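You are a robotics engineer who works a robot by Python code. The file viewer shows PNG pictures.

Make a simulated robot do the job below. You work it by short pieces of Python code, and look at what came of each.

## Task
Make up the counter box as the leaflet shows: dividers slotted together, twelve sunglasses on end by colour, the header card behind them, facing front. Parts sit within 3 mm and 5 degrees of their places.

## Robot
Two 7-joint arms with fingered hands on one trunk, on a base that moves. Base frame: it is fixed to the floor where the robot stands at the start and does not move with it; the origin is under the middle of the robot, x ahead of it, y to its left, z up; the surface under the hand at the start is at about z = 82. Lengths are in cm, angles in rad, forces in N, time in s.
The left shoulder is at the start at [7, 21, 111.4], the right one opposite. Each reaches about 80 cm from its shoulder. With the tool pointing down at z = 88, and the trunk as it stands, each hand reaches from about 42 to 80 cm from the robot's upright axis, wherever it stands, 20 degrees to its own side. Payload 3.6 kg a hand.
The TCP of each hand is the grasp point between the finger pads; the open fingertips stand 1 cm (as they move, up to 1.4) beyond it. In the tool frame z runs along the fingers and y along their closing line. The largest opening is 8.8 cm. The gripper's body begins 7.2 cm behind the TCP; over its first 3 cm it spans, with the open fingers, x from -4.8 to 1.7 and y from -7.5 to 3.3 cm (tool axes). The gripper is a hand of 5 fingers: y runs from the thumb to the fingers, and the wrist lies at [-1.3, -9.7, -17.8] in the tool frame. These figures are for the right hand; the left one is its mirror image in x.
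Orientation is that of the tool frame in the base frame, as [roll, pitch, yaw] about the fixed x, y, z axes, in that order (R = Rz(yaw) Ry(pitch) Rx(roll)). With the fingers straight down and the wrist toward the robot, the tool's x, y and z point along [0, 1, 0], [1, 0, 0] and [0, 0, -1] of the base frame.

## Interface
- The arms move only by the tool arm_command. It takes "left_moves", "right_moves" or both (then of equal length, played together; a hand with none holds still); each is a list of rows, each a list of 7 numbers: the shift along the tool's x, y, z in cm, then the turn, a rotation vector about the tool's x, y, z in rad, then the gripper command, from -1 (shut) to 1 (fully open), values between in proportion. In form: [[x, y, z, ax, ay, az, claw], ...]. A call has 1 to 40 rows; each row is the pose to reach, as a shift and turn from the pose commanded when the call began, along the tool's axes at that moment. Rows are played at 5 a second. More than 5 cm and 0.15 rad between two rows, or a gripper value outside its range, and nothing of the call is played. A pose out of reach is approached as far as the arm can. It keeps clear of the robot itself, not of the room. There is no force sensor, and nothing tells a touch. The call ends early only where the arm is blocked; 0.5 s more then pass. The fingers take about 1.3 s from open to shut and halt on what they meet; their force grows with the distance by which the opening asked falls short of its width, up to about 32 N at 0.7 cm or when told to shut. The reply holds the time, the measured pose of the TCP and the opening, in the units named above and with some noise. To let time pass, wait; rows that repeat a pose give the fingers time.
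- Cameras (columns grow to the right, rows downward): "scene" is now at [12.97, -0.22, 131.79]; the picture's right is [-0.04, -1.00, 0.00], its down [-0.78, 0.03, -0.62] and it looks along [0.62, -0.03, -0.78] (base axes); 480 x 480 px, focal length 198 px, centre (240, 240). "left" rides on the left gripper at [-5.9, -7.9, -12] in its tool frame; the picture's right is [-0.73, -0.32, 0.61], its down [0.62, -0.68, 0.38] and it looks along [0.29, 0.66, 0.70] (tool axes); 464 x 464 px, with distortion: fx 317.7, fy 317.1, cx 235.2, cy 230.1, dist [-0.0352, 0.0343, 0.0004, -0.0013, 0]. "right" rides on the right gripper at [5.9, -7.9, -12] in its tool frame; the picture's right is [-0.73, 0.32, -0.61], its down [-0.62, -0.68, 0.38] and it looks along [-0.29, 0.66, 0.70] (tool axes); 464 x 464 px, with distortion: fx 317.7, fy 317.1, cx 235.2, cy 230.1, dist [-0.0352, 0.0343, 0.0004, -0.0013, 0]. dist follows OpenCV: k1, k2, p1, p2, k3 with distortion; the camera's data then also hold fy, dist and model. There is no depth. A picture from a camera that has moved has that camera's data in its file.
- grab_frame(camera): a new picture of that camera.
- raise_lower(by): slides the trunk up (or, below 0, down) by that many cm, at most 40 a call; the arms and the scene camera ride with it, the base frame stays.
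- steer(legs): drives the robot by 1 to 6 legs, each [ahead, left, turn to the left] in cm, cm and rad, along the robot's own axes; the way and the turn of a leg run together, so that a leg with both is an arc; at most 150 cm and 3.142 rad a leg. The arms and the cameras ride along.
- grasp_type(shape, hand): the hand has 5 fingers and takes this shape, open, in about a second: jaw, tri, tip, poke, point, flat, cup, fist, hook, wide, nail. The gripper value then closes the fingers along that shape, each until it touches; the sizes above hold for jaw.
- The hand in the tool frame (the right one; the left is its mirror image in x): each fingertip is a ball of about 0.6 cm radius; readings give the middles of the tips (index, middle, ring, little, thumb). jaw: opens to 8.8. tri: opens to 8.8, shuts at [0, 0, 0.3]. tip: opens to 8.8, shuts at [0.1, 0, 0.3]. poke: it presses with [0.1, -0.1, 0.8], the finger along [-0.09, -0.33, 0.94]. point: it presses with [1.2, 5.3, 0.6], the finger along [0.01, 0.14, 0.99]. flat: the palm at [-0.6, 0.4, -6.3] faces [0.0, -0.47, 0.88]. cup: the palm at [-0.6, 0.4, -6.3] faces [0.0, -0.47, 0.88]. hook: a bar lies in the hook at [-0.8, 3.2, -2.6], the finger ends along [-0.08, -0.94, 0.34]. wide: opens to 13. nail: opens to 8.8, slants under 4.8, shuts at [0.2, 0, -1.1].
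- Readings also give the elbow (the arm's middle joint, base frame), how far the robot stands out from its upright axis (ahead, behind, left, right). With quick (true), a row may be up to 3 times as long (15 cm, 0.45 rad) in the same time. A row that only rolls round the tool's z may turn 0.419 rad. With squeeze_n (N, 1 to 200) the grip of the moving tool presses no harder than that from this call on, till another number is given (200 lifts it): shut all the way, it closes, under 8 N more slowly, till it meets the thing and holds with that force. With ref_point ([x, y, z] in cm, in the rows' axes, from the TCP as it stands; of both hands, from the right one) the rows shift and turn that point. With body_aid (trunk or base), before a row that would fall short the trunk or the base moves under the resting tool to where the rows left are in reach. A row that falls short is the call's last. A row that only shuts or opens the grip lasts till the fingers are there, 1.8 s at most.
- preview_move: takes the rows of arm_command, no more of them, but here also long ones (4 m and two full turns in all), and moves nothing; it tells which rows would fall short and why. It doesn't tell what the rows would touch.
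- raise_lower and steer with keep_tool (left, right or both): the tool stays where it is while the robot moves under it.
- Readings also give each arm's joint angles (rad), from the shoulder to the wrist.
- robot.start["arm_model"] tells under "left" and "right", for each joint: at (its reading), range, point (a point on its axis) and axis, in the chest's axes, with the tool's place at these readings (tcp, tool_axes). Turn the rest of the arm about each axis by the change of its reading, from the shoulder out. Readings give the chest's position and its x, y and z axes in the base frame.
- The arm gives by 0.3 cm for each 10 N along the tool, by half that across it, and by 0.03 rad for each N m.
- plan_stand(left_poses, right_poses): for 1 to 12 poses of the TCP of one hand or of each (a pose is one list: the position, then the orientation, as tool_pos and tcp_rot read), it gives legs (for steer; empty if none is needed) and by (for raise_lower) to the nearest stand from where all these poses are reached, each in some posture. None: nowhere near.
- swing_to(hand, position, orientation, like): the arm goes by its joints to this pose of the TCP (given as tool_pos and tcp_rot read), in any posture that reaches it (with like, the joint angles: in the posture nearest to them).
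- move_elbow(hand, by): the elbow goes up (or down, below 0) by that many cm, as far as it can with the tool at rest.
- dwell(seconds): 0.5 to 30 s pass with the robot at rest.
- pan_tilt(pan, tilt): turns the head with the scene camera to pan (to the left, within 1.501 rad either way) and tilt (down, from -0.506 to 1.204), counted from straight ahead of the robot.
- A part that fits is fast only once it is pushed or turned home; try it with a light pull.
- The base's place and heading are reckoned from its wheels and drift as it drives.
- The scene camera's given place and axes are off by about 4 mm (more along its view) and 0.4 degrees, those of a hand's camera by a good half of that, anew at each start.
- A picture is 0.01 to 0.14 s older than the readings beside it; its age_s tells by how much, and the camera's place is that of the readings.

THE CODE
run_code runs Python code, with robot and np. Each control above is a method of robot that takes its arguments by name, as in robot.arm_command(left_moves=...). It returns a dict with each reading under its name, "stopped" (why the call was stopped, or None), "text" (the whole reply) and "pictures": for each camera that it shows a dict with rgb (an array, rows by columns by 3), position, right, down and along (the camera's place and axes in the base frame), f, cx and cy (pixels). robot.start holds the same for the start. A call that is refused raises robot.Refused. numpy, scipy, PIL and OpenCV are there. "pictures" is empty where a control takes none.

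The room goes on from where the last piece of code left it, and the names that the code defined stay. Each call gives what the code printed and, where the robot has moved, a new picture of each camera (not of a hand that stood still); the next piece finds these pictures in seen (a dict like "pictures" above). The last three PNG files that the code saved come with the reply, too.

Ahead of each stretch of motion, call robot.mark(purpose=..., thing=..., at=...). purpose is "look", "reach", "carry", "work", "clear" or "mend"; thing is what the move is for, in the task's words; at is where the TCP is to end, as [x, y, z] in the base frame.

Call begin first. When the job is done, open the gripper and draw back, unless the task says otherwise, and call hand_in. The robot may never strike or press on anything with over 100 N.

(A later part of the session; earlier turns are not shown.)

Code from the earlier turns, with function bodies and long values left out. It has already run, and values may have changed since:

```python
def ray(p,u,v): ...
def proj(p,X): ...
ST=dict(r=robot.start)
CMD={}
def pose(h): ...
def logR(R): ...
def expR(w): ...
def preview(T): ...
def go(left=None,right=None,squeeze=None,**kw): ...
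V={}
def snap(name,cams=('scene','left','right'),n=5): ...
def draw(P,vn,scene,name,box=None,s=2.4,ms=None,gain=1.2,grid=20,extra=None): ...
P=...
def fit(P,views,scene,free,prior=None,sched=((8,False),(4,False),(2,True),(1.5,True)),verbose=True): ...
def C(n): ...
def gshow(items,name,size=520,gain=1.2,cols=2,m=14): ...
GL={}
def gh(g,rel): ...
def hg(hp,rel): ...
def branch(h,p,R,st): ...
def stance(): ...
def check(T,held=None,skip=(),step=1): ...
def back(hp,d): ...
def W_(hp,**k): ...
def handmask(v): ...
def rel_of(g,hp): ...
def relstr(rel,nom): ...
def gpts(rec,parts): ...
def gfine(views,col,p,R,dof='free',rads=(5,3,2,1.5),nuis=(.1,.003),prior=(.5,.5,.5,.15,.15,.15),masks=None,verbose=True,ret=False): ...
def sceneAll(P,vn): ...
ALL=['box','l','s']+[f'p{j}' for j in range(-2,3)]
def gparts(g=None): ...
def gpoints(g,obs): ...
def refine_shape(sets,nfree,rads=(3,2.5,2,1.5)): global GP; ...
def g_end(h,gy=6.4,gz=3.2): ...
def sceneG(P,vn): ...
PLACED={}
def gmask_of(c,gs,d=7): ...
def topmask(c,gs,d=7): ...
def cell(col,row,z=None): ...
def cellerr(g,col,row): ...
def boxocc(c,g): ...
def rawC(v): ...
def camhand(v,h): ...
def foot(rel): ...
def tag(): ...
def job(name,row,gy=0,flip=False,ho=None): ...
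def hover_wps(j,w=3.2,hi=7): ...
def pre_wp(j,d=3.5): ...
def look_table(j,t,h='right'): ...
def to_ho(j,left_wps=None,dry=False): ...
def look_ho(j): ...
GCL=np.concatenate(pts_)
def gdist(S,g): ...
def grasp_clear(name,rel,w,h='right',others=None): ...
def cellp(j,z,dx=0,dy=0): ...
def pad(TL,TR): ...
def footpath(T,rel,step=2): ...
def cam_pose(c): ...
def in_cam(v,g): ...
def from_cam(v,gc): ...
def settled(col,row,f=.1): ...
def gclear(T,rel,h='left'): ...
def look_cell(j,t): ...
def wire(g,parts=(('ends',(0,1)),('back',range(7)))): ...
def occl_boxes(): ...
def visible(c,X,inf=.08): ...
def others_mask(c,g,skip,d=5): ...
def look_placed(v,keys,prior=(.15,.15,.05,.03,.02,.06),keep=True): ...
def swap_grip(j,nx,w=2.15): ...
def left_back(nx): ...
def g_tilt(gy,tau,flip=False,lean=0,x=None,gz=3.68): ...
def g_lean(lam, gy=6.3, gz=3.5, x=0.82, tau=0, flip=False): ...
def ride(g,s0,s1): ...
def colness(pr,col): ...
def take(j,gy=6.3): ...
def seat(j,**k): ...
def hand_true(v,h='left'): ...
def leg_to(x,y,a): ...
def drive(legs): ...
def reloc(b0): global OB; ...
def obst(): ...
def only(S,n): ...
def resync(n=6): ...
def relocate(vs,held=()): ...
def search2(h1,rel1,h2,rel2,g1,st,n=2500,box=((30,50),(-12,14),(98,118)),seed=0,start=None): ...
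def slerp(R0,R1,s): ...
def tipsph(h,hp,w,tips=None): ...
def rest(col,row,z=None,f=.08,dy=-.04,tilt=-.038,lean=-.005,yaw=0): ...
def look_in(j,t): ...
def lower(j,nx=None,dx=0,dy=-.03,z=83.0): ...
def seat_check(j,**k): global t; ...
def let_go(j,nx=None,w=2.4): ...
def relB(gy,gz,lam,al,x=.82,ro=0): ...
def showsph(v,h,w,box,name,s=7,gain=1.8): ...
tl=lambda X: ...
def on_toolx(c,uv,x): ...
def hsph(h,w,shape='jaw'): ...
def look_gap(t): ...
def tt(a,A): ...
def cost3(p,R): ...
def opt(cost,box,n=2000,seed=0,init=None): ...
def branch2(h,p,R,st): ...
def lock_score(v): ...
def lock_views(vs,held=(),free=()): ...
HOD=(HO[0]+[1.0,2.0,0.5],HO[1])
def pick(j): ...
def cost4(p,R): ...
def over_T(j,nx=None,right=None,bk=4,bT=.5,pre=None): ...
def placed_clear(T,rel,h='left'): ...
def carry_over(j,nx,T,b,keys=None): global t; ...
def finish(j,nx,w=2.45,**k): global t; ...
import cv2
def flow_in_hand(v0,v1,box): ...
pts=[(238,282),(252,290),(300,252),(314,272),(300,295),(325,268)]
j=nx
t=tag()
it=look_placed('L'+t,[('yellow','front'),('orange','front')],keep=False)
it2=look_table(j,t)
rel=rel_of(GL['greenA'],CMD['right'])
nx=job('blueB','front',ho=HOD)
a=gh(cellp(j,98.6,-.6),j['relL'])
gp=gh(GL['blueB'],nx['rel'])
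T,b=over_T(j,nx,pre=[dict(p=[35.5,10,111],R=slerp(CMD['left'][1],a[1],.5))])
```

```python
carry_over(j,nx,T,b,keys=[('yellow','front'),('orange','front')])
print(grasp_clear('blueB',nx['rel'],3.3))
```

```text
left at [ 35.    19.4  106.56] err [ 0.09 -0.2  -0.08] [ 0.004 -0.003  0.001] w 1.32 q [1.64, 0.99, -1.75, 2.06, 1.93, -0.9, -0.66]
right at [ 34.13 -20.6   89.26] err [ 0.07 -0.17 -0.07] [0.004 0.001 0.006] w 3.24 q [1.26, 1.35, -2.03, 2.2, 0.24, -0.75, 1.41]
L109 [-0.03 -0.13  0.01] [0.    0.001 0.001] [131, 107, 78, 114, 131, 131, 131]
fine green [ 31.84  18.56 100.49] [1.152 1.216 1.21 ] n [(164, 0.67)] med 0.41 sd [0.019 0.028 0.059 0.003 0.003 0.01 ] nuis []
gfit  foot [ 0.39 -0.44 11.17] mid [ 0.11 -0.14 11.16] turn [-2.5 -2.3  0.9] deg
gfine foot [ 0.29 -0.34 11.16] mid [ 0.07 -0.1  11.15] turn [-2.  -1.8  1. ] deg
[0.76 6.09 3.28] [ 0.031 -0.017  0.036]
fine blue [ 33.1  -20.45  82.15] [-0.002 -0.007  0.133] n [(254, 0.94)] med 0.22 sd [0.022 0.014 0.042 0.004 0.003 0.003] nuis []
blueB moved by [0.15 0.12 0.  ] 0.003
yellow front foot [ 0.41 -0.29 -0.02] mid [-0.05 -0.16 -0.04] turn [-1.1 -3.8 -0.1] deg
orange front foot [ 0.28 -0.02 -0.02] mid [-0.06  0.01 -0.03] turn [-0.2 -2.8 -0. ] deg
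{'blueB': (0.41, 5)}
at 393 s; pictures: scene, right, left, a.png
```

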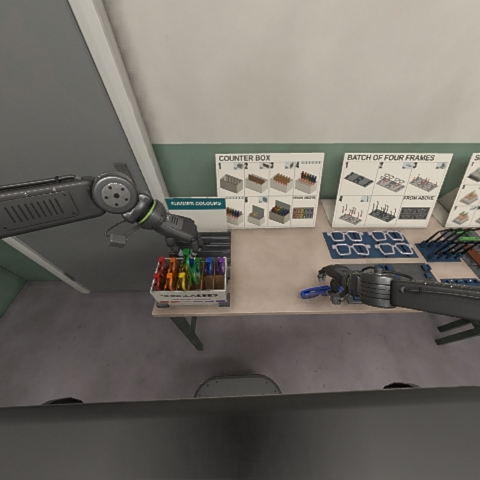

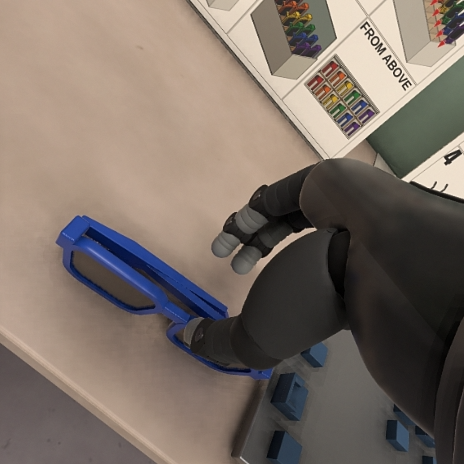

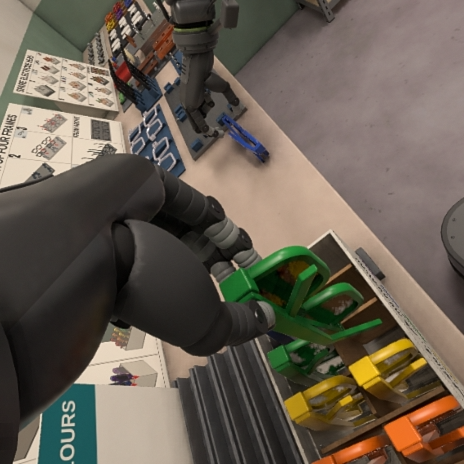

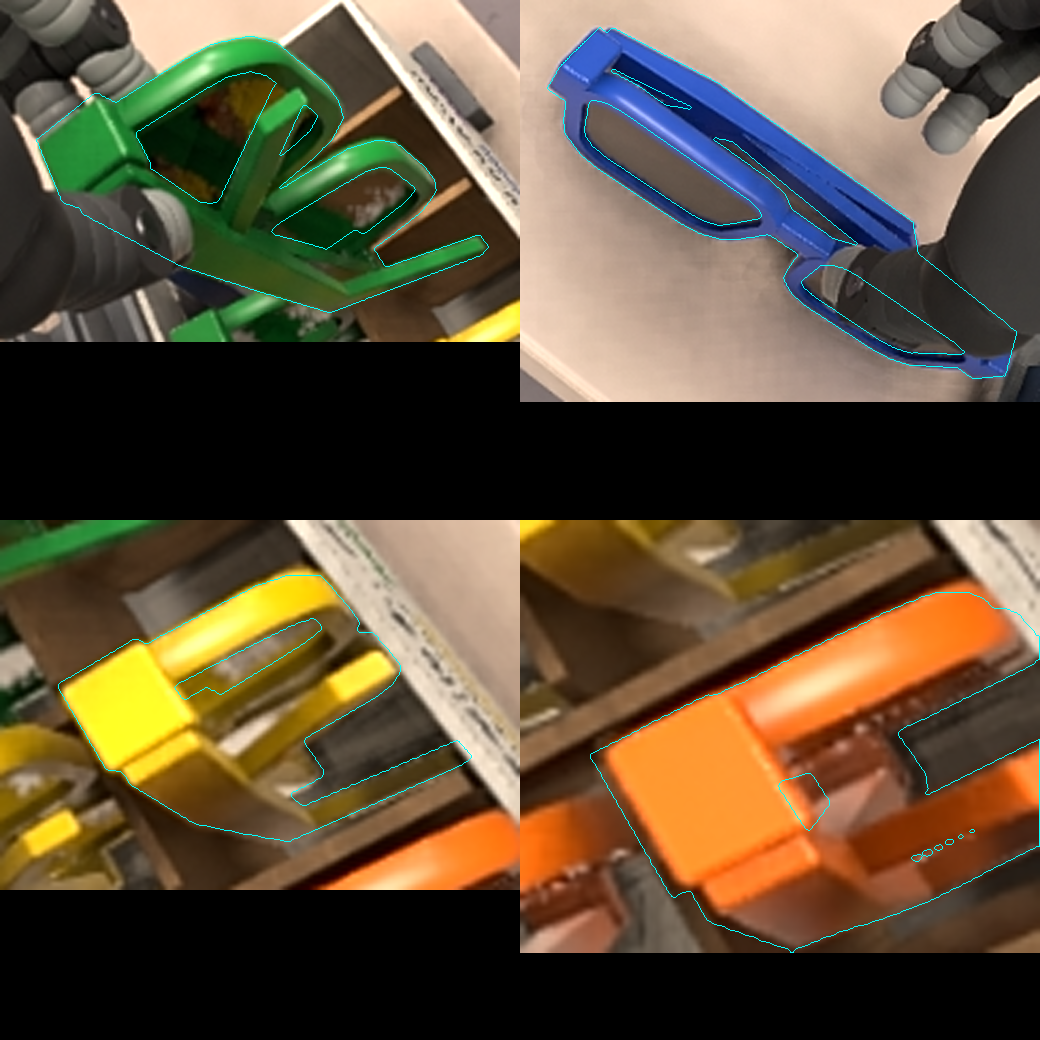

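```python
ok=finish(j,nx);print(ok)
print(flow_in_hand('L109','L'+str(int(t)-1),pts));print(flow_in_hand('L'+str(int(t)-1),'L'+t,pts))
print(cellerr(hg(CMD['left'],j['relL2']),'green','front'))
```

```text
left at [35.1  19.32 95.92] err [ 0.08 -0.11 -0.11] [-0.001  0.     0.003] w 1.21 q [1.45, 0.89, -1.87, 1.93, 1.81, -0.75, -0.76]
right at [ 34.1  -20.4   85.63] err [-0.11 -0.1  -0.2 ] [0.004 0.001 0.003] w 3.24 q [1.2, 1.26, -2.06, 2.09, 0.1, -0.71, 1.55]
L110 [-0.13  0.3   0.3 ] [0.    0.001 0.001] [133, 138, 86, 127, 133, 133, 133]
unmoved foot [-0.01  0.3   0.86] mid [-0.03  0.31  0.86] turn [-0.1 -0.1  0.1] deg
fine green [31.7  18.97 90.26] [1.201 1.217 1.2  ] n [(100, 0.68)] med 0.54 sd [0.039 0.027 0.045 0.004 0.008 0.013] nuis []
now     foot [-0.05  0.19  0.88] mid [-0.04  0.28  0.88] turn [-0.7  0.1  0.1] deg
left at [34.8  19.06 95.36] err [ 0.1  -0.12  0.18] [-0.002 -0.    -0.001] w 1.21 q [1.45, 0.9, -1.89, 1.96, 1.72, -0.7, -0.69]
L111 [ 0.03 -0.1  -0.08] [ 0.    -0.001 -0.001] [119, 97, 96, 119, 96, 119, 119]
unmoved foot [ 0.12 -0.46 -0.04] mid [-0.11 -0.37 -0.05] turn [-0.8 -1.9  1.6] deg
fine green [31.67 18.27 89.25] [1.171 1.211 1.258] n [(89, 0.6)] med 0.41 sd [0.046 0.026 0.046 0.004 0.009 0.013] nuis []
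now     foot [ 0.11 -0.29 -0.03] mid [-0.12 -0.34 -0.04] turn [ 0.4 -1.9  2.3] deg
foot err [ 0.05 -0.25 -0.02] [0.8 0.1 0.6]
False
[(np.float64(-0.75), np.float64(0.25), 0.96), (np.float64(-1.0), np.float64(0.25), 0.97), (np.float64(-0.75), np.float64(3.5), 0.71), (np.float64(-0.25), np.float64(1.5), 0.92), (np.float64(1.75), np.float64(-3.5), 0.36), (np.float64(5.0), np.float64(-5.0), 0.27)]
[(np.float64(0.0), np.float64(-0.5), 0.92), (np.float64(0.25), np.float64(-1.25), 0.95), (np.float64(-3.75), np.float64(-1.5), 0.98), (np.float64(-2.5), np.float64(-2.25), 0.85), (np.float64(-2.0), np.float64(1.25), 0.73), (np.float64(-3.0), np.float64(5.0), 0.82)]
foot [ 0.14 -0.26 -0.3 ] mid [-0.11 -0.29 -0.3 ] turn [ 0.2 -2.   1.7] deg
at 397 s; pictures: scene, right, left, a.png
```

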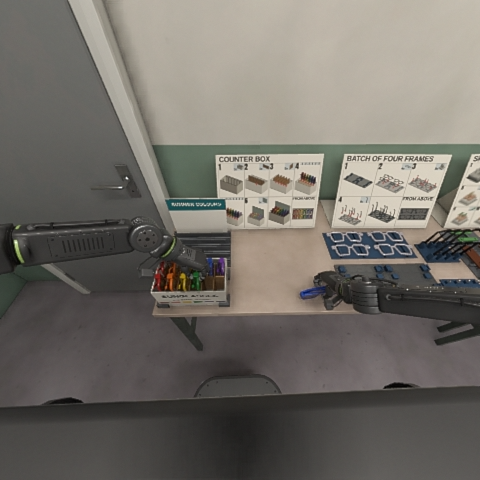

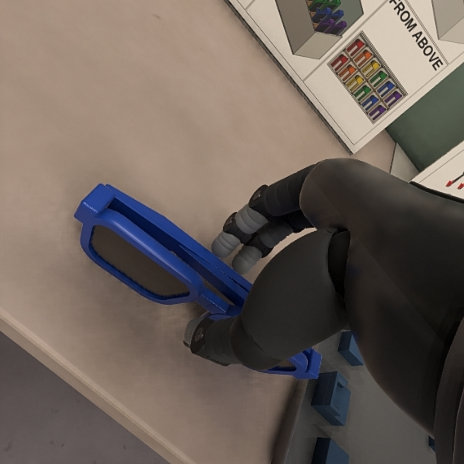

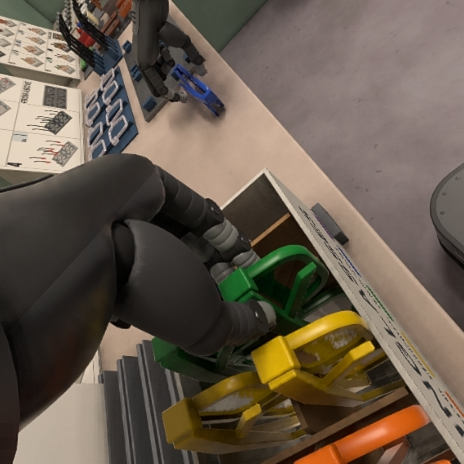

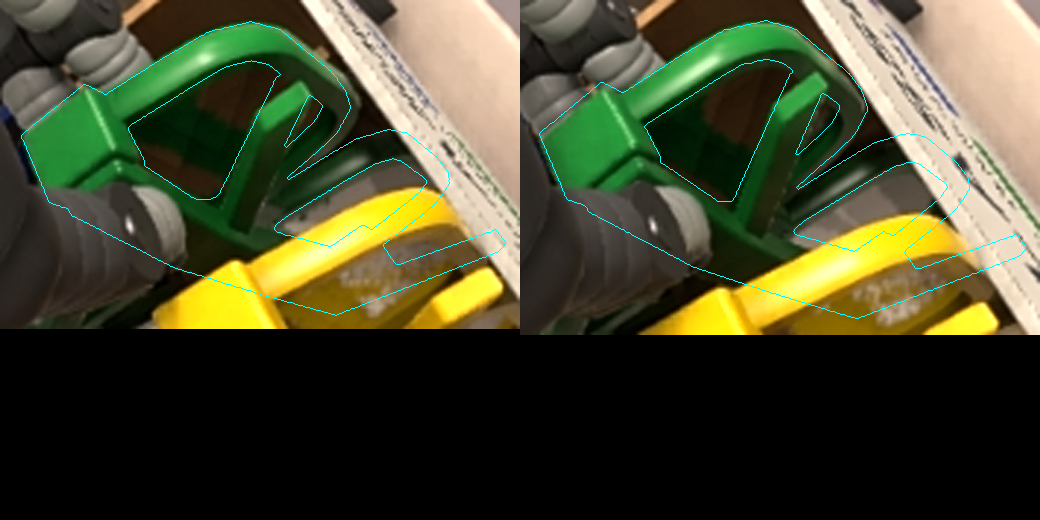

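```python
draw(P,'L111',sceneG,'b.png',(200,150,464,464),3)
it=look_placed('L111',[('yellow','front'),('orange','front'),('yellow','back')],keep=False)
for i in range(6): print(round(P[f'L110_{i}'],3),round(P[f'L111_{i}'],3),round(P[f'L109_{i}'],3),round(P[f'L107_{i}'],3))
print(pose('left')[0],CMD['left'][0])
```

```text
yellow front foot [ 0.42 -0.22  0.  ] mid [-0.1  -0.21 -0.02] turn [-0.1 -4.3 -0.3] deg
orange front foot [ 0.51 -0.04 -0.03] mid [ 0.05 -0.01 -0.04] turn [-0.2 -3.8  0.8] deg
yellow back foot [ 0.08 -0.33 -0.02] mid [-0.24 -0.29 -0.03] turn [-0.3 -2.6  1.1] deg
0.033 -0.005 -0.024 -0.01
0.011 -0.023 -0.115 -0.104
-0.443 0.128 0.074 -0.043
0.0 0.0 0.0 0.0
0.001 -0.001 0.001 -0.001
0.001 -0.001 0.001 -0.0
[34.8  19.06 95.36] [34.70435108 19.17569968 95.17611388]
at 397 s; pictures: b.png
```

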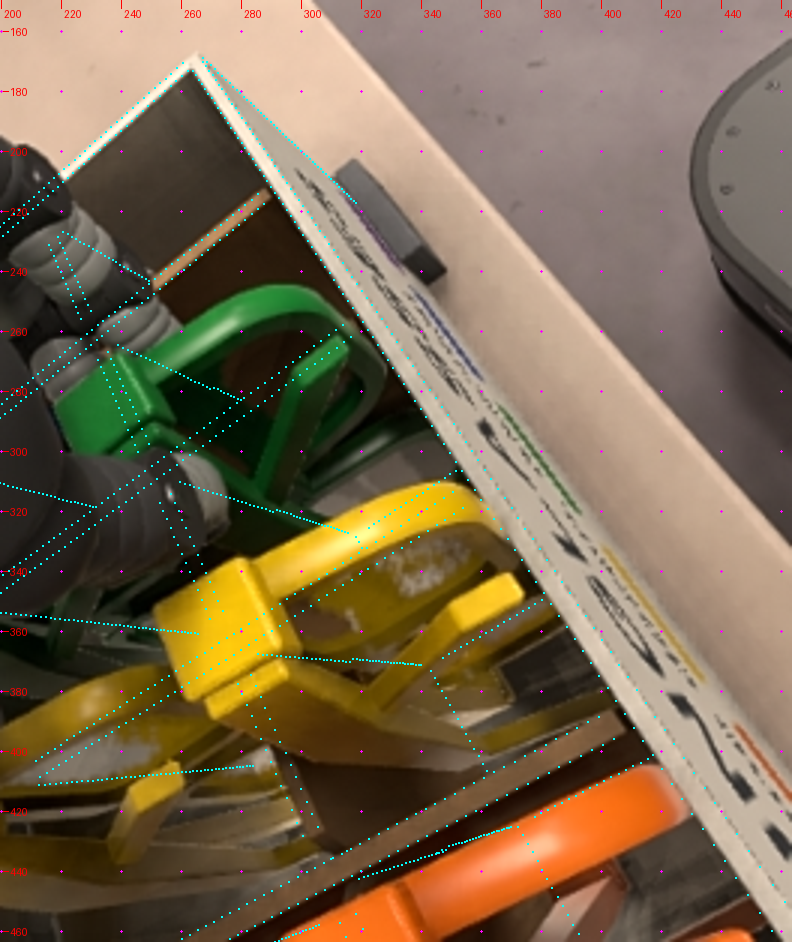

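```python
p0,R0=CMD['left'];gc=in_cam(j['v'],j['g'])
robot.mark(purpose='mend',thing=j['thing'],at=(p0+[0,.3,.3]).round(1).tolist())
go(left=[dict(p=p0+[0,.05,.65],R=R0,v=3),dict(p=p0+[0,.31,.65],R=R0,v=2)],win=.2)
j['gc']=gc
t=tag();snap(t,('left',));it=look_in(j,t)
print(flow_in_hand('L111','L'+t,pts));print(flow_in_hand('L110','L'+t,pts))
gshow(it,'a.png',m=6,gain=1.5)
```

```text
left at [34.65 19.39 95.8 ] err [-0.05 -0.1  -0.03] [-0.002 -0.    -0.001] w 1.23 q [1.45, 0.91, -1.89, 1.98, 1.73, -0.7, -0.7]
L112 [-0.16  0.22  0.28] [ 0.    -0.     0.001] [123, 127, 91, 119, 123, 123, 122]
unmoved foot [-0.03  0.38  0.72] mid [-0.25  0.33  0.72] turn [ 0.3 -1.8  2.2] deg
fine green [31.55 18.94 90.01] [1.157 1.218 1.242] n [(80, 0.63)] med 0.46 sd [0.048 0.028 0.047 0.004 0.009 0.013] nuis []
now     foot [-0.    0.24  0.71] mid [-0.24  0.33  0.7 ] turn [-0.7 -1.9  2.1] deg
[(np.float64(1.0), np.float64(0.75), 0.95), (np.float64(1.0), np.float64(1.0), 0.98), (np.float64(1.5), np.float64(1.75), 0.99), (np.float64(1.25), np.float64(2.5), 0.96), (np.float64(2.0), np.float64(-2.0), 0.82), (np.float64(0.75), np.float64(1.5), 0.99)]
[(np.float64(1.0), np.float64(0.0), 0.95), (np.float64(1.25), np.float64(0.0), 0.95), (np.float64(-2.0), np.float64(0.5), 0.98), (np.float64(-1.25), np.float64(0.25), 0.85), (np.float64(-0.25), np.float64(-0.25), 0.76), (np.float64(-5.0), np.float64(1.75), 0.8)]
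at 398 s; pictures: scene, left, a.png
```

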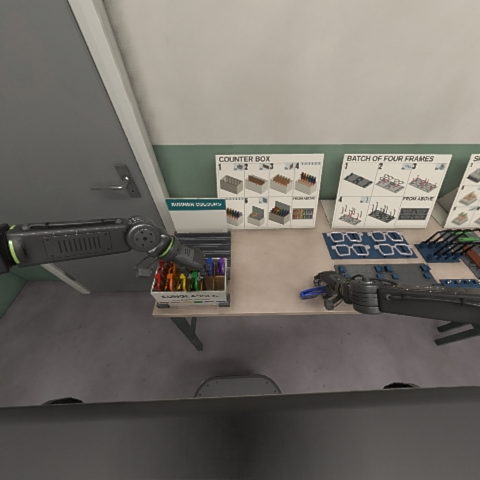

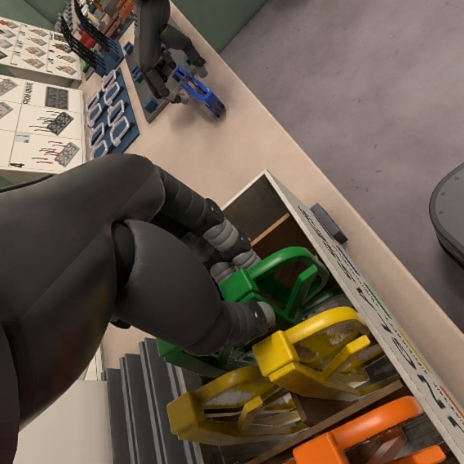

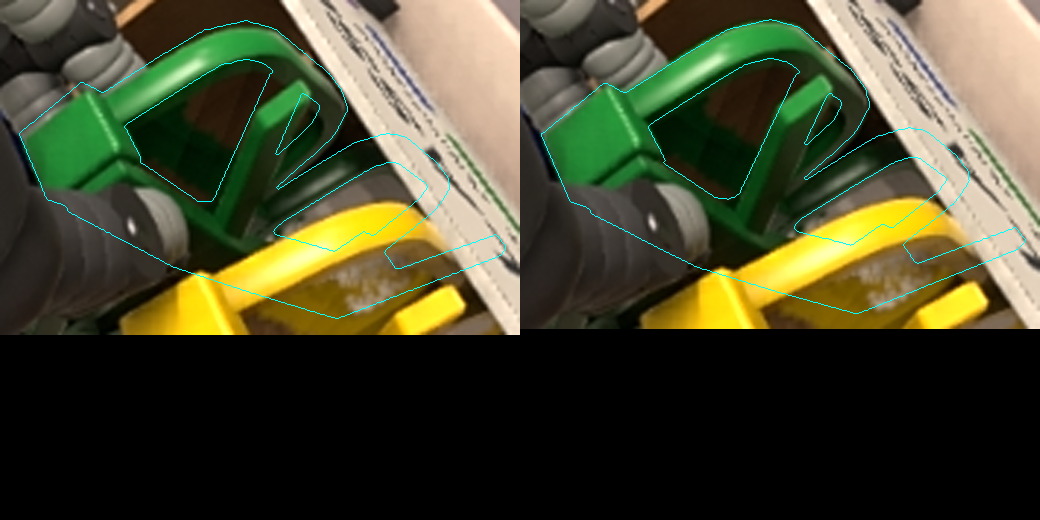

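```python
def lock_views(vs,held=(),free=()):
    for v in vs:
        V[v]['mask']=gmask_of(C(v),held)|topmask(C(v),PLACED.values());Rc=V[v]['raw'][1];res=[]
        for d in([0,0,0],[0,.3,0],[0,-.3,0],[.3,0,0],[-.3,0,0],[0,0,.3],[0,0,-.3]):
            for i,x in enumerate(np.r_[Rc.T@d,0,0,0]): P[f'{v}_{i}']=x
            fit(P,{v:ALL},sceneG,[],{f'{v}_{i}':(0,(.15,.15,.06)[i] if i<3 else .004) for i in range(6)},sched=((5,False),(3,True),(1.5,True),(1.5,True)),verbose=False)
            x=[P[f'{v}_{i}'] for i in range(6)];res.append((lock_score(v)-120*np.sum(np.square(x[:3])),x))
        s,x=max(res,key=lambda r:r[0])
        for i in range(6): P[f'{v}_{i}']=x[i]
        print(v,(Rc@x[:3]).round(2),np.round(x[3:],3),[int(r[0]) for r in res])
gcs=j['gc']
it=look_in(j,t)
look_placed('L'+t,[('yellow','front'),('orange','front'),('yellow','back')],keep=False)
print(cellerr(hg(CMD['left'],j['relL2']),'green','front'))
draw(P,'L'+t,sceneG,'b.png',(200,150,464,464),3)
```

```text
L112 [-0.08 -0.08 -0.02] [0.002 0.001 0.002] [96, 91, 96, 84, 96, 96, 96]
unmoved foot [0.03 0.07 0.42] mid [-0.19  0.03  0.41] turn [ 0.3 -1.8  2.1] deg
fine green [31.61 18.64 89.7 ] [1.159 1.215 1.241] n [(77, 0.6)] med 0.36 sd [0.048 0.028 0.047 0.004 0.009 0.013] nuis []
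now     foot [ 0.06 -0.06  0.4 ] mid [-0.18  0.02  0.4 ] turn [-0.7 -1.9  2. ] deg
yellow front foot [ 0.2  -0.15 -0.02] mid [-0.17 -0.17 -0.03] turn [ 0.1 -3.  -0.5] deg
orange front foot [ 0.42 -0.07 -0.  ] mid [-0.06 -0.01 -0.02] turn [-0.5 -4.  -1.1] deg
yellow back foot [ 0.06 -0.35 -0.02] mid [-0.23 -0.29 -0.03] turn [-0.5 -2.4  1.1] deg
foot [0.14 0.05 0.35] mid [-0.11  0.02  0.35] turn [ 0.2 -2.   1.7] deg
at 398 s; pictures: b.png
```

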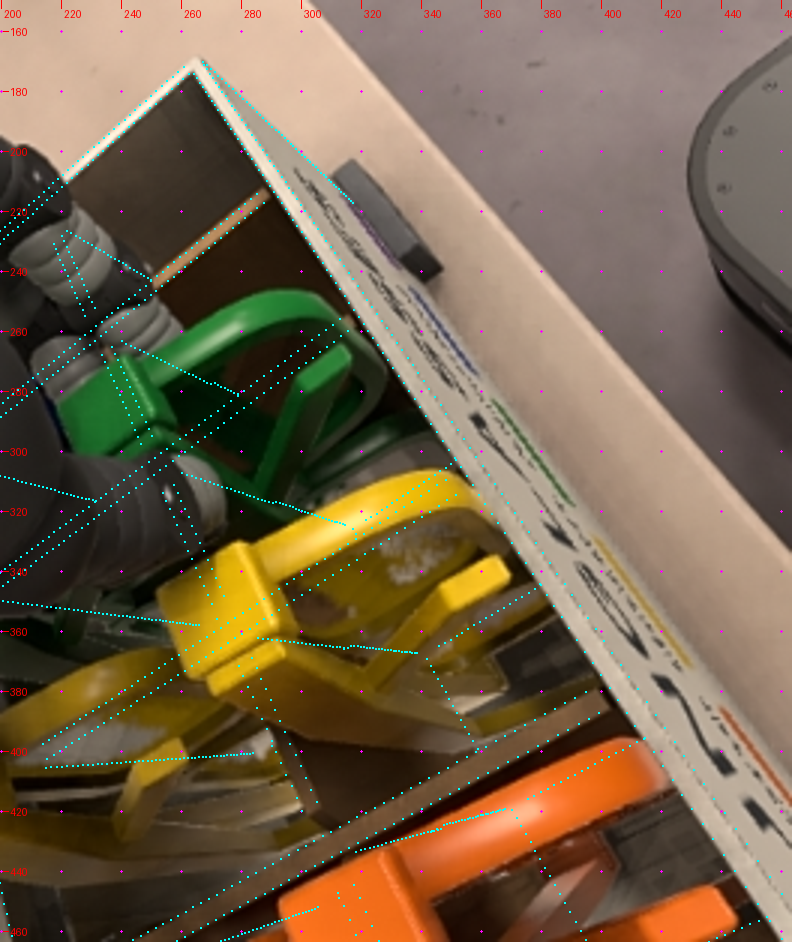

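```python
p0,R0=CMD['left'];gc=in_cam(j['v'],j['g'])
robot.mark(purpose='carry',thing=j['thing'],at=(p0+[.04,0,-.38]).round(1).tolist())
go(left=[dict(p=p0+[.04,-.01,-.38],R=R0,v=2)],win=.2)
j['gc']=gc
t=tag();snap(t,('left',));it=look_in(j,t)
print(flow_in_hand('L112','L'+t,pts))
```

```text
left at [34.75 19.28 95.58] err [ 0.01 -0.2   0.13] [-0.002  0.002 -0.001] w 1.17 q [1.44, 0.91, -1.89, 1.97, 1.72, -0.7, -0.7]
L113 [-0.08 -0.07 -0.04] [ 0.001 -0.     0.001] [120, 100, 120, 115, 121, 120, 121]
unmoved foot [ 0.06 -0.12  0.03] mid [-0.17 -0.04  0.03] turn [-0.7 -1.9  2.1] deg
fine green [31.65 18.51 89.37] [1.146 1.226 1.211] n [(69, 0.58)] med 0.53 sd [0.048 0.037 0.048 0.006 0.009 0.014] nuis []
now     foot [ 0.08 -0.42  0.04] mid [-0.12 -0.13  0.03] turn [-2.4 -1.6  1.5] deg
[(np.float64(-1.5), np.float64(0.0), 0.94), (np.float64(-2.0), np.float64(0.5), 0.96), (np.float64(1.5), np.float64(2.5), 0.98), (np.float64(-0.5), np.float64(3.5), 0.91), (np.float64(-1.75), np.float64(4.25), 0.75), (np.float64(-0.25), np.float64(0.75), 0.98)]
at 399 s; pictures: scene, left
```

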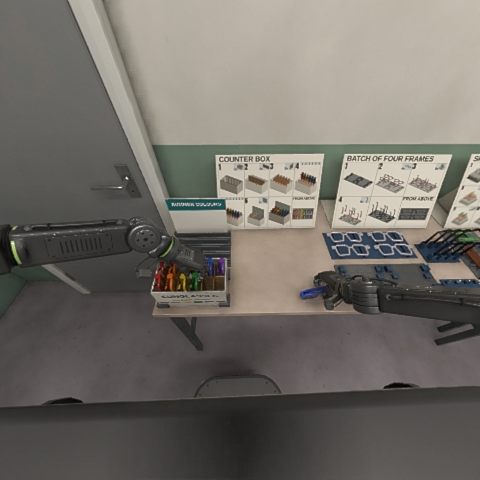

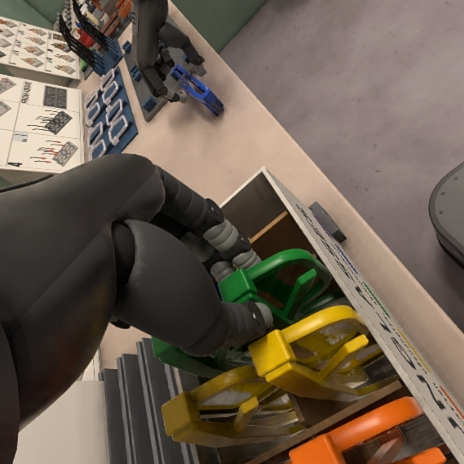

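```python
gshow([('L112',*from_cam('L112',gc)),('L113',*from_cam('L113',gc)),('L113',*j['g']),('L111',*from_cam('L111',gc))],'a.png',m=10,gain=1.9)
print(ST['r']['left_fingertips'],V['L112'].get('tips_left'))
for v in('L110','L111','L112','L113'):
    p,R=V[v]['pose_left'];print(v,p,((np.array(V[v]['tips_left'])-p)@R).round(2).tolist())
```

```text
[[-0.57, 0.78, 0.36], [0.77, 0.9, 0.28], [2.09, -0.35, -5.5], [3.1, -0.49, -5.9], [0.12, -1.55, 0.19]] [[-0.57, 0.84, 0.22], [0.76, 0.86, 0.17], [2.09, -0.35, -5.5], [3.1, -0.49, -5.9], [0.04, -1.62, 0.25]]
L110 [35.1  19.32 95.92] [[-32.53, 22.19, 95.97], [-31.12, 22.29, 95.85], [-29.57, 23.66, 101.63], [-28.55, 23.8, 101.99], [-31.7, 24.78, 95.95]]
L111 [34.8  19.06 95.36] [[-36.04, 21.39, 94.22], [-34.71, 21.38, 94.28], [-33.43, 22.82, 99.91], [-32.42, 22.99, 100.31], [-35.47, 23.83, 94.12]]
L112 [34.65 19.39 95.8 ] [[-35.9, 21.73, 94.65], [-34.57, 21.73, 94.71], [-33.28, 23.17, 100.34], [-32.27, 23.33, 100.73], [-35.32, 24.2, 94.53]]
L113 [34.75 19.28 95.58] [[-35.81, 21.67, 94.37], [-34.47, 21.57, 94.45], [-33.18, 23.05, 100.19], [-32.17, 23.22, 100.58], [-35.14, 24.01, 94.45]]
at 399 s; pictures: a.png
```

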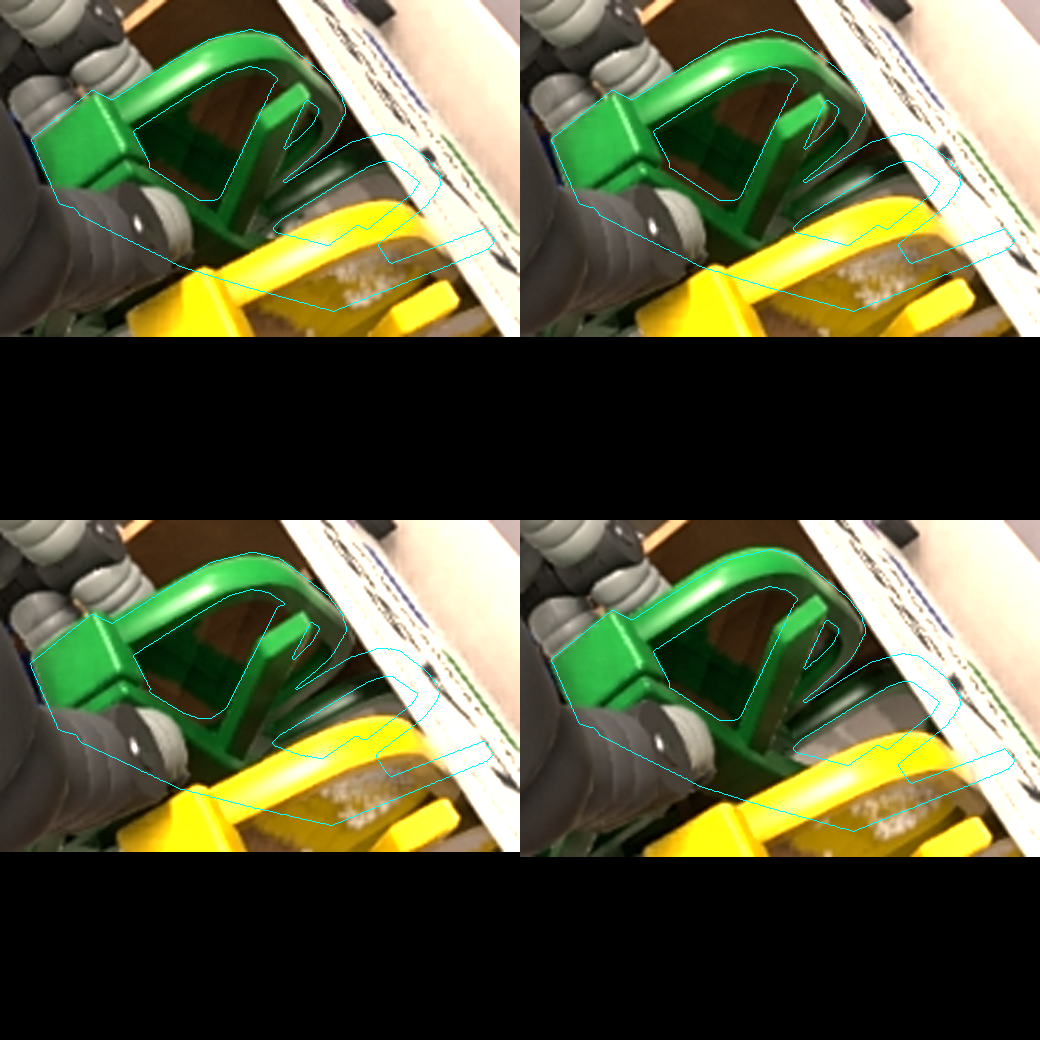

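```python
from PIL import Image
ims=[]
for v in('L109','L110','L112','L113'):
    a=C(v)['rgb'][235:325,215:345].astype(float);a=np.clip((a/255)**.6*300,0,255).astype(np.uint8)
    ims.append(cv2.resize(a,None,fx=5,fy=5,interpolation=cv2.INTER_CUBIC))
Image.fromarray(np.vstack([np.hstack(ims[:2]),np.hstack(ims[2:])])).save('a.png')
print(GCL.min(0),GCL.max(0))
```

```text
[ 5.44664526e-04 -6.93792853e+00  1.75299424e-02] [2.42079549 6.93118241 4.34118835]
at 399 s; pictures: a.png
```

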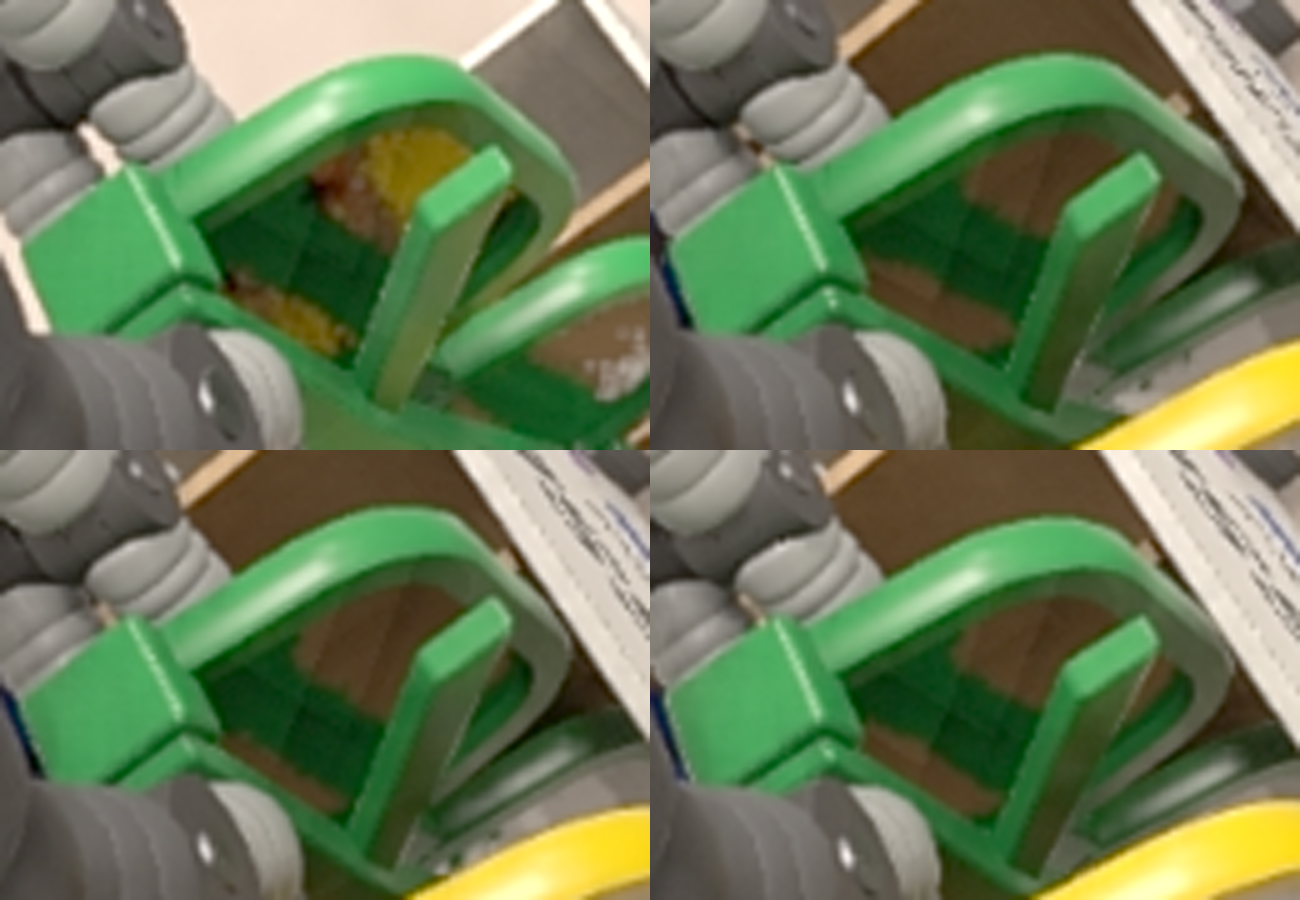

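```python
from scipy.optimize import least_squares
g109=hg((V['L109']['pose_left']),j['relL2'])
# model pose seen in L109 (camera frame)
def model_pts(v,g,uv):
    c=C(v);X=GCL@g[1].T+g[0];q=proj(c,X);d=(X-c['position'])@c['along'];o=[]
    for u in uv:
        m=np.linalg.norm(q-u,axis=1)<1.6
        if not m.any(): m=np.linalg.norm(q-u,axis=1)<=np.linalg.norm(q-u,axis=1).min()+.5
        dd=d[m].min();r=ray(c,*u);r=r[1] if isinstance(r,tuple) else r;Xp=c['position']+r*dd/(r@c['along']);o.append(g[1].T@(Xp-g[0]))
    return np.array(o)
gL=gfine(['L109'],'green',*hg(V['L109']['pose_left'],j['relL2']),prior=(.12,.12,.1,.05,.05,.04),rads=(7,5,4,3,2,1.5))
f5=lambda L,ox,oy:np.array([(215+(x-ox+.5)/5-.5,235+(y-oy+.5)/5-.5) for x,y in L])
A=f5([(130,166),(180,272),(186,292),(493,148),(420,205),(410,57),(390,406),(445,372),(574,195)],0,0)
B0=f5([(780,166),(826,272),(832,292),(1140,154),(1070,207),(1058,56),(1040,410),(1105,368),(1241,190)],650,0)
B2=f5([(132,618),(182,724),(186,742),(492,600),(418,658),(410,508),(375,864),(440,833),(569,655)],0,450)
B3=f5([(778,618),(822,724),(826,742),(1140,619),(1068,673),(1055,518),(1020,870),(1085,838),(1232,668)],650,450)
M=model_pts('L109',gL,A);print(M.round(2))
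gcam=in_cam('L109',gL)
for v,B in(('L110',B0),('L112',B2),('L113',B3)):
    lock_views([v],[hg(V[v]['pose_left'],j['relL2'])])
    g0=from_cam(v,gcam);c=C(v);pv_=np.array([.85,6.2,3.3])
    def st(x):
        R=expR(x[3:])@g0[1];return g0[0]+g0[1]@pv_+x[:3]-R@pv_,R
    r=least_squares(lambda x:np.r_[(proj(c,M@st(x)[1].T+st(x)[0])-B).ravel()/.7,x[:3]/.08,x[3:]/.06],np.zeros(6))
    print(v,'unmoved',cellerr(g0,'green','front'));print('   ',cellerr(st(r.x),'green','front'),r.x.round(3),np.abs(r.fun[:18]).max().round(1))
```

```text
fine green [ 31.85  18.56 100.49] [1.152 1.211 1.206] n [(178, 0.68)] med 0.41 sd [0.019 0.027 0.058 0.003 0.003 0.01 ] nuis []
[[ 0.13  6.9   2.73]
 [ 1.23  6.7   2.83]
 [ 1.43  6.7   2.86]
 [ 1.52  5.63  0.04]
 [ 0.33  3.25  1.39]
 [ 0.04  5.29  0.26]
 [ 1.87  3.04  2.83]
 [ 0.46 -0.56  3.07]
 [ 0.55  1.68  0.18]]
L110 [-0.07 -0.01 -0.01] [0.002 0.002 0.003] [101, 100, 105, 82, 100, 102, 102]
L110 unmoved foot [ 0.07 -0.04  0.55] mid [ 0.04 -0.02  0.55] turn [-0.1 -0.3 -0.3] deg
    foot [-0.22  0.09  0.6 ] mid [-0.09  0.05  0.6 ] turn [ 0.4  1.1 -1.6] deg [ 0.015 -0.009  0.017  0.009  0.024 -0.023] 2.2
L112 [-0.1  -0.11 -0.04] [ 0.001 -0.     0.001] [120, 104, 48, 115, 120, 120, 120]
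L112 unmoved foot [ 0.11 -0.04  0.38] mid [-0.16 -0.01  0.37] turn [-0.3 -2.2  1.2] deg
    foot [0.4  0.06 0.38] mid [-0.02  0.04  0.36] turn [ 0.1 -3.5  1.3] deg [ 0.014  0.001  0.009  0.007 -0.021  0.002] 2.7
L113 [-0.08 -0.07 -0.03] [ 0.001 -0.     0.001] [125, 104, 40, 118, 125, 125, 125]
L113 unmoved foot [ 0.12 -0.07  0.03] mid [-0.15 -0.04  0.03] turn [-0.2 -2.2  1.2] deg
    foot [0.47 0.25 0.07] mid [0.07 0.12 0.06] turn [ 1.1 -3.3 -1.4] deg [ 0.075 -0.034  0.038  0.025 -0.019 -0.045] 2.4
at 399 s; pictures: none, as the robot has not moved
```

```python
def solve_pts(v,B):
    g0=from_cam(v,gcam);c=C(v);pv_=np.array([.85,6.2,3.3])
    def st(x):
        R=expR(x[3:])@g0[1];return g0[0]+g0[1]@pv_+x[:3]-R@pv_,R
    r=least_squares(lambda x:np.r_[(proj(c,M@st(x)[1].T+st(x)[0])-B).ravel()/.7,x[:3]/.08,x[3:]/.06],np.zeros(6));return st(r.x)
g2=solve_pts('L112',B2);g3=solve_pts('L113',B3)
c2=in_cam('L112',g2);c3=in_cam('L113',g3)
ga=from_cam('L113',c2);gb=from_cam('L113',c3);gm=((ga[0]+gb[0])/2,slerp(ga[1],gb[1],.5))
hc=(CMD['left'][0]+[0,0,.17],CMD['left'][1])   # where the aim would be without the pressure
rel=rel_of(gm,hc)
tg=rest('green','front',P['zs']+.35,f=.12,dy=-.02,tilt=-.024,lean=-.005,yaw=.025);hp=gh(tg,rel)
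print(cellerr(gm,'green','front'));print(cellerr(tg,'green','front'));print((hp[0]-CMD['left'][0]).round(2),np.degrees(logR(hp[1]@CMD['left'][1].T)).round(1))
robot.mark(purpose='mend',thing=j['thing'],at=hp[0].round(1).tolist())
go(left=[dict(p=CMD['left'][0]+[.05,0,.45],R=CMD['left'][1],v=3),W_(hp,v=2,om=.12)],win=.2)
t=tag();snap(t,('left',));lock_views(['L'+t],[tg])
ims=[]
for v in('L109','L'+t):
    a=C(v)['rgb'][235:325,215:345].astype(float);a=np.clip((a/255)**.6*300,0,255).astype(np.uint8)
    ims.append(cv2.resize(a,None,fx=5,fy=5,interpolation=cv2.INTER_CUBIC))
Image.fromarray(np.hstack(ims)).save('a.png')
print(flow_in_hand('L112','L'+t,pts));print(flow_in_hand('L113','L'+t,pts))
```

```text
foot [0.44 0.14 0.05] mid [0.03 0.06 0.04] turn [ 0.6 -3.3 -0. ] deg
foot [ 0.11 -0.03  0.34] mid [-0.06  0.    0.33] turn [-0.3 -1.4  1.4] deg
[0.13 0.07 0.44] [-1.   2.   1.4]
left at [34.84 19.59 95.84] err [-0.04  0.05 -0.05] [ 0.001 -0.004 -0.001] w 1.16 q [1.44, 0.92, -1.87, 1.96, 1.77, -0.72, -0.7]
L114 [-0.1  -0.08 -0.12] [0.001 0.002 0.003] [125, 124, 55, 99, 125, 125, 125]
[(np.float64(-0.5), np.float64(0.0), 0.95), (np.float64(-1.0), np.float64(0.5), 0.97), (np.float64(1.5), np.float64(2.0), 0.98), (np.float64(0.25), np.float64(3.0), 0.92), (np.float64(-1.0), np.float64(3.0), 0.73), (np.float64(5.0), np.float64(4.25), 0.97)]
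[(np.float64(1.0), np.float64(0.25), 0.98), (np.float64(1.0), np.float64(0.0), 0.99), (np.float64(0.25), np.float64(-0.5), 0.99), (np.float64(0.5), np.float64(-0.25), 0.98), (np.float64(1.0), np.float64(-1.25), 0.94), (np.float64(5.0), np.float64(3.0), 0.96)]
at 400 s; pictures: scene, left, a.png
```

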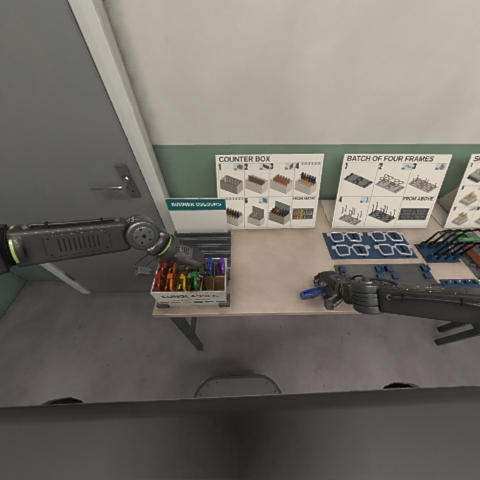

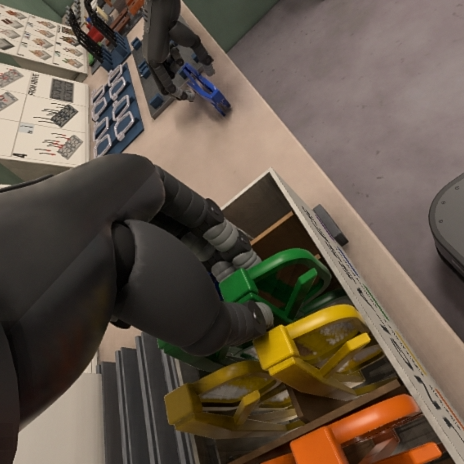

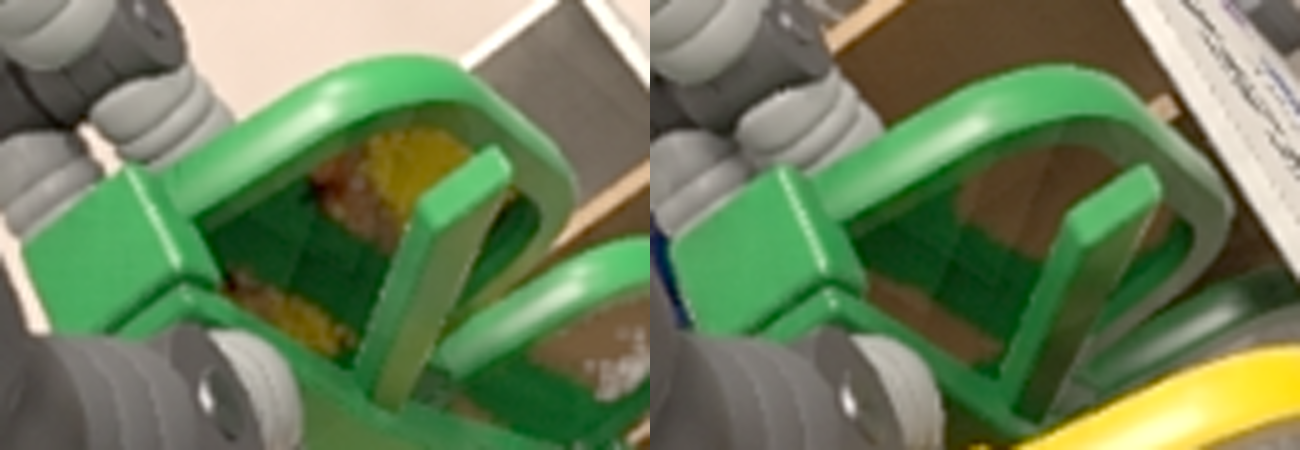

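```python
B4=f5([(783,167),(827,273),(832,292),(1142,166),(1070,222),(1058,66),(1024,418),(1092,382),(1233,212)],650,0)
g4=solve_pts('L114',B4);print(cellerr(g4,'green','front'))
g5=gfine(['L114'],'green',*g4,prior=(.05,.05,.05,.01,.01,.015),rads=(3,2,1.5),masks=[others_mask(C('L114'),g4,('green','front'))]);print(cellerr(g5,'green','front'))
it=look_placed('L114',[('yellow','front'),('orange','front')],keep=False)
gshow([('L114',*g4),('L114',*g5)],'a.png',m=8,gain=1.9)
```

```text
foot [0.11 0.26 0.45] mid [-0.03  0.22  0.45] turn [ 0.3 -1.2  0.4] deg
fine green [31.71 18.9  89.77] [1.189 1.199 1.226] n [(77, 0.55)] med 0.34 sd [0.033 0.027 0.042 0.004 0.007 0.012] nuis []
foot [0.11 0.22 0.46] mid [-0.04  0.22  0.46] turn [ 0.  -1.2  0.5] deg
yellow front foot [ 0.37 -0.19 -0.03] mid [-0.1  -0.21 -0.04] turn [ 0.2 -3.9 -0.4] deg
orange front foot [ 0.51 -0.02 -0.  ] mid [-0.02 -0.   -0.02] turn [-0.1 -4.4 -2. ] deg
at 400 s; pictures: a.png
```

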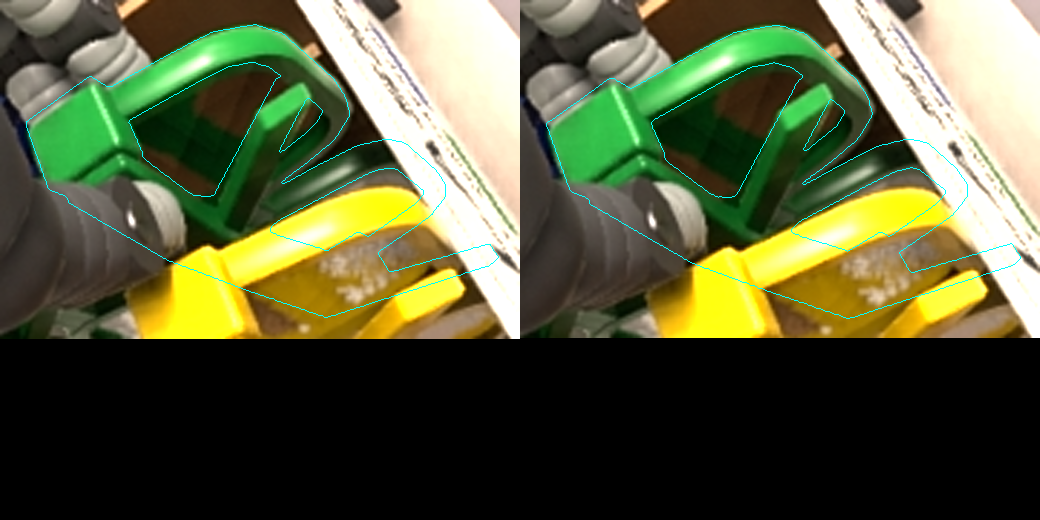

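```python
rel=rel_of(g5,CMD['left'])
tg=rest('green','front',P['zs']+.06,f=.12,dy=-.0,tilt=-.024,lean=-.003,yaw=.022);hp=gh(tg,rel)
print((hp[0]-CMD['left'][0]).round(2))
robot.mark(purpose='carry',thing=j['thing'],at=hp[0].round(1).tolist())
gc=in_cam('L114',g5)
go(left=[dict(p=hp[0]+[0,0,.25],R=hp[1],v=2,om=.1),W_(hp,v=1.5)],win=.2)
t=tag();snap(t,('left',));lock_views(['L'+t],[tg]);g=from_cam('L'+t,gc);print(cellerr(g,'green','front'))
print(flow_in_hand('L114','L'+t,pts))
it=look_placed('L'+t,[('yellow','front'),('orange','front')],keep=False)
```

```text
[-0.02 -0.17 -0.41]
left at [34.9  19.3  95.51] err [ 0.04 -0.07  0.03] [ 0.005  0.    -0.004] w 1.16 q [1.44, 0.91, -1.87, 1.95, 1.76, -0.7, -0.69]
L115 [0.02 0.21 0.15] [-0.001 -0.001 -0.003] [113, 119, 55, 100, 119, 113, 119]
foot [0.28 0.25 0.45] mid [0.15 0.26 0.45] turn [-0.1 -1.1  1.3] deg
[(np.float64(0.75), np.float64(-0.25), 0.96), (np.float64(1.25), np.float64(-0.75), 0.98), (np.float64(-0.5), np.float64(-1.75), 0.99), (np.float64(-0.5), np.float64(-2.0), 0.93), (np.float64(1.0), np.float64(-2.25), 0.74), (np.float64(-4.0), np.float64(-4.5), 0.94)]
yellow front foot [ 0.13  0.07 -0.01] mid [-0.05  0.03 -0.01] turn [ 0.4 -1.5 -1.3] deg
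orange front foot [ 0.05  0.38 -0.02] mid [-0.33  0.13 -0.03] turn [ 1.9 -3.2  3.9] deg
at 401 s; pictures: scene, left
```

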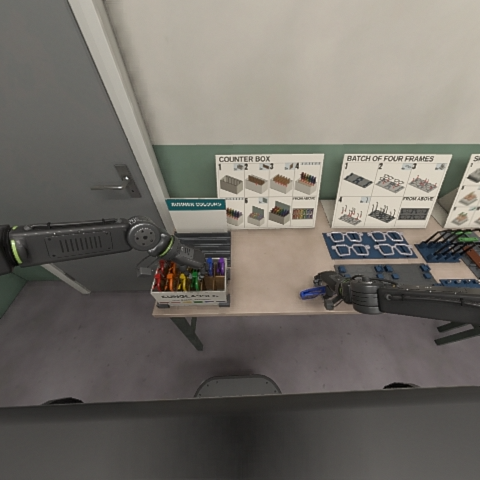

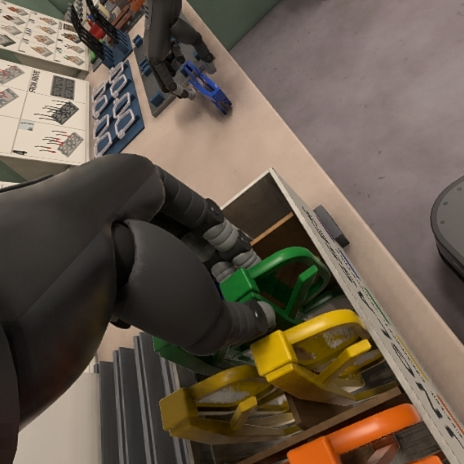

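```python
def lock_near(v,v0,sd=(.1,.1,.05)):
    x0=[P[f'{v0}_{i}'] for i in range(6)]
    for i in range(6): P[f'{v}_{i}']=x0[i]
    fit(P,{v:ALL},sceneG,[],{f'{v}_{i}':(x0[i],sd[i] if i<3 else .003) for i in range(6)},sched=((3,True),(1.5,True),(1.5,True)),verbose=False)
    x=[P[f'{v}_{i}'] for i in range(6)];print(v,(V[v]['raw'][1]@x[:3]).round(2),np.round(x[3:],3),lock_score(v))
lock_near('L115','L113')
g=from_cam('L115',gc);print(cellerr(g,'green','front'))
B5=B4+np.array([(.75,-.25),(1.25,-.75),(1.25,-.75),(-.5,-2),(0,-2),(-.5,-1.75),(1,-1.5),(1,-2),(-.5,-2)])
g6=solve_pts('L115',B5);print(cellerr(g6,'green','front'))
it=look_placed('L115',[('yellow','front'),('orange','front')],keep=False)
draw(P,'L115',sceneG,'b.png',(200,150,464,464),3)
```

```text
L115 [-0.18 -0.08 -0.13] [0.001 0.001 0.001] 126.31038671440062
foot [ 0.06 -0.04  0.17] mid [-0.08 -0.04  0.17] turn [-0.  -1.1  1.1] deg
foot [-0.08 -0.18  0.12] mid [-0.15 -0.15  0.12] turn [-0.3 -0.6  2.3] deg
yellow front foot [ 0.39 -0.17 -0.  ] mid [-0.1  -0.2  -0.02] turn [ 0.2 -4.  -0.7] deg
orange front foot [ 0.52 -0.03 -0.01] mid [-0.01 -0.01 -0.03] turn [-0.2 -4.4 -0.2] deg
at 401 s; pictures: b.png
```

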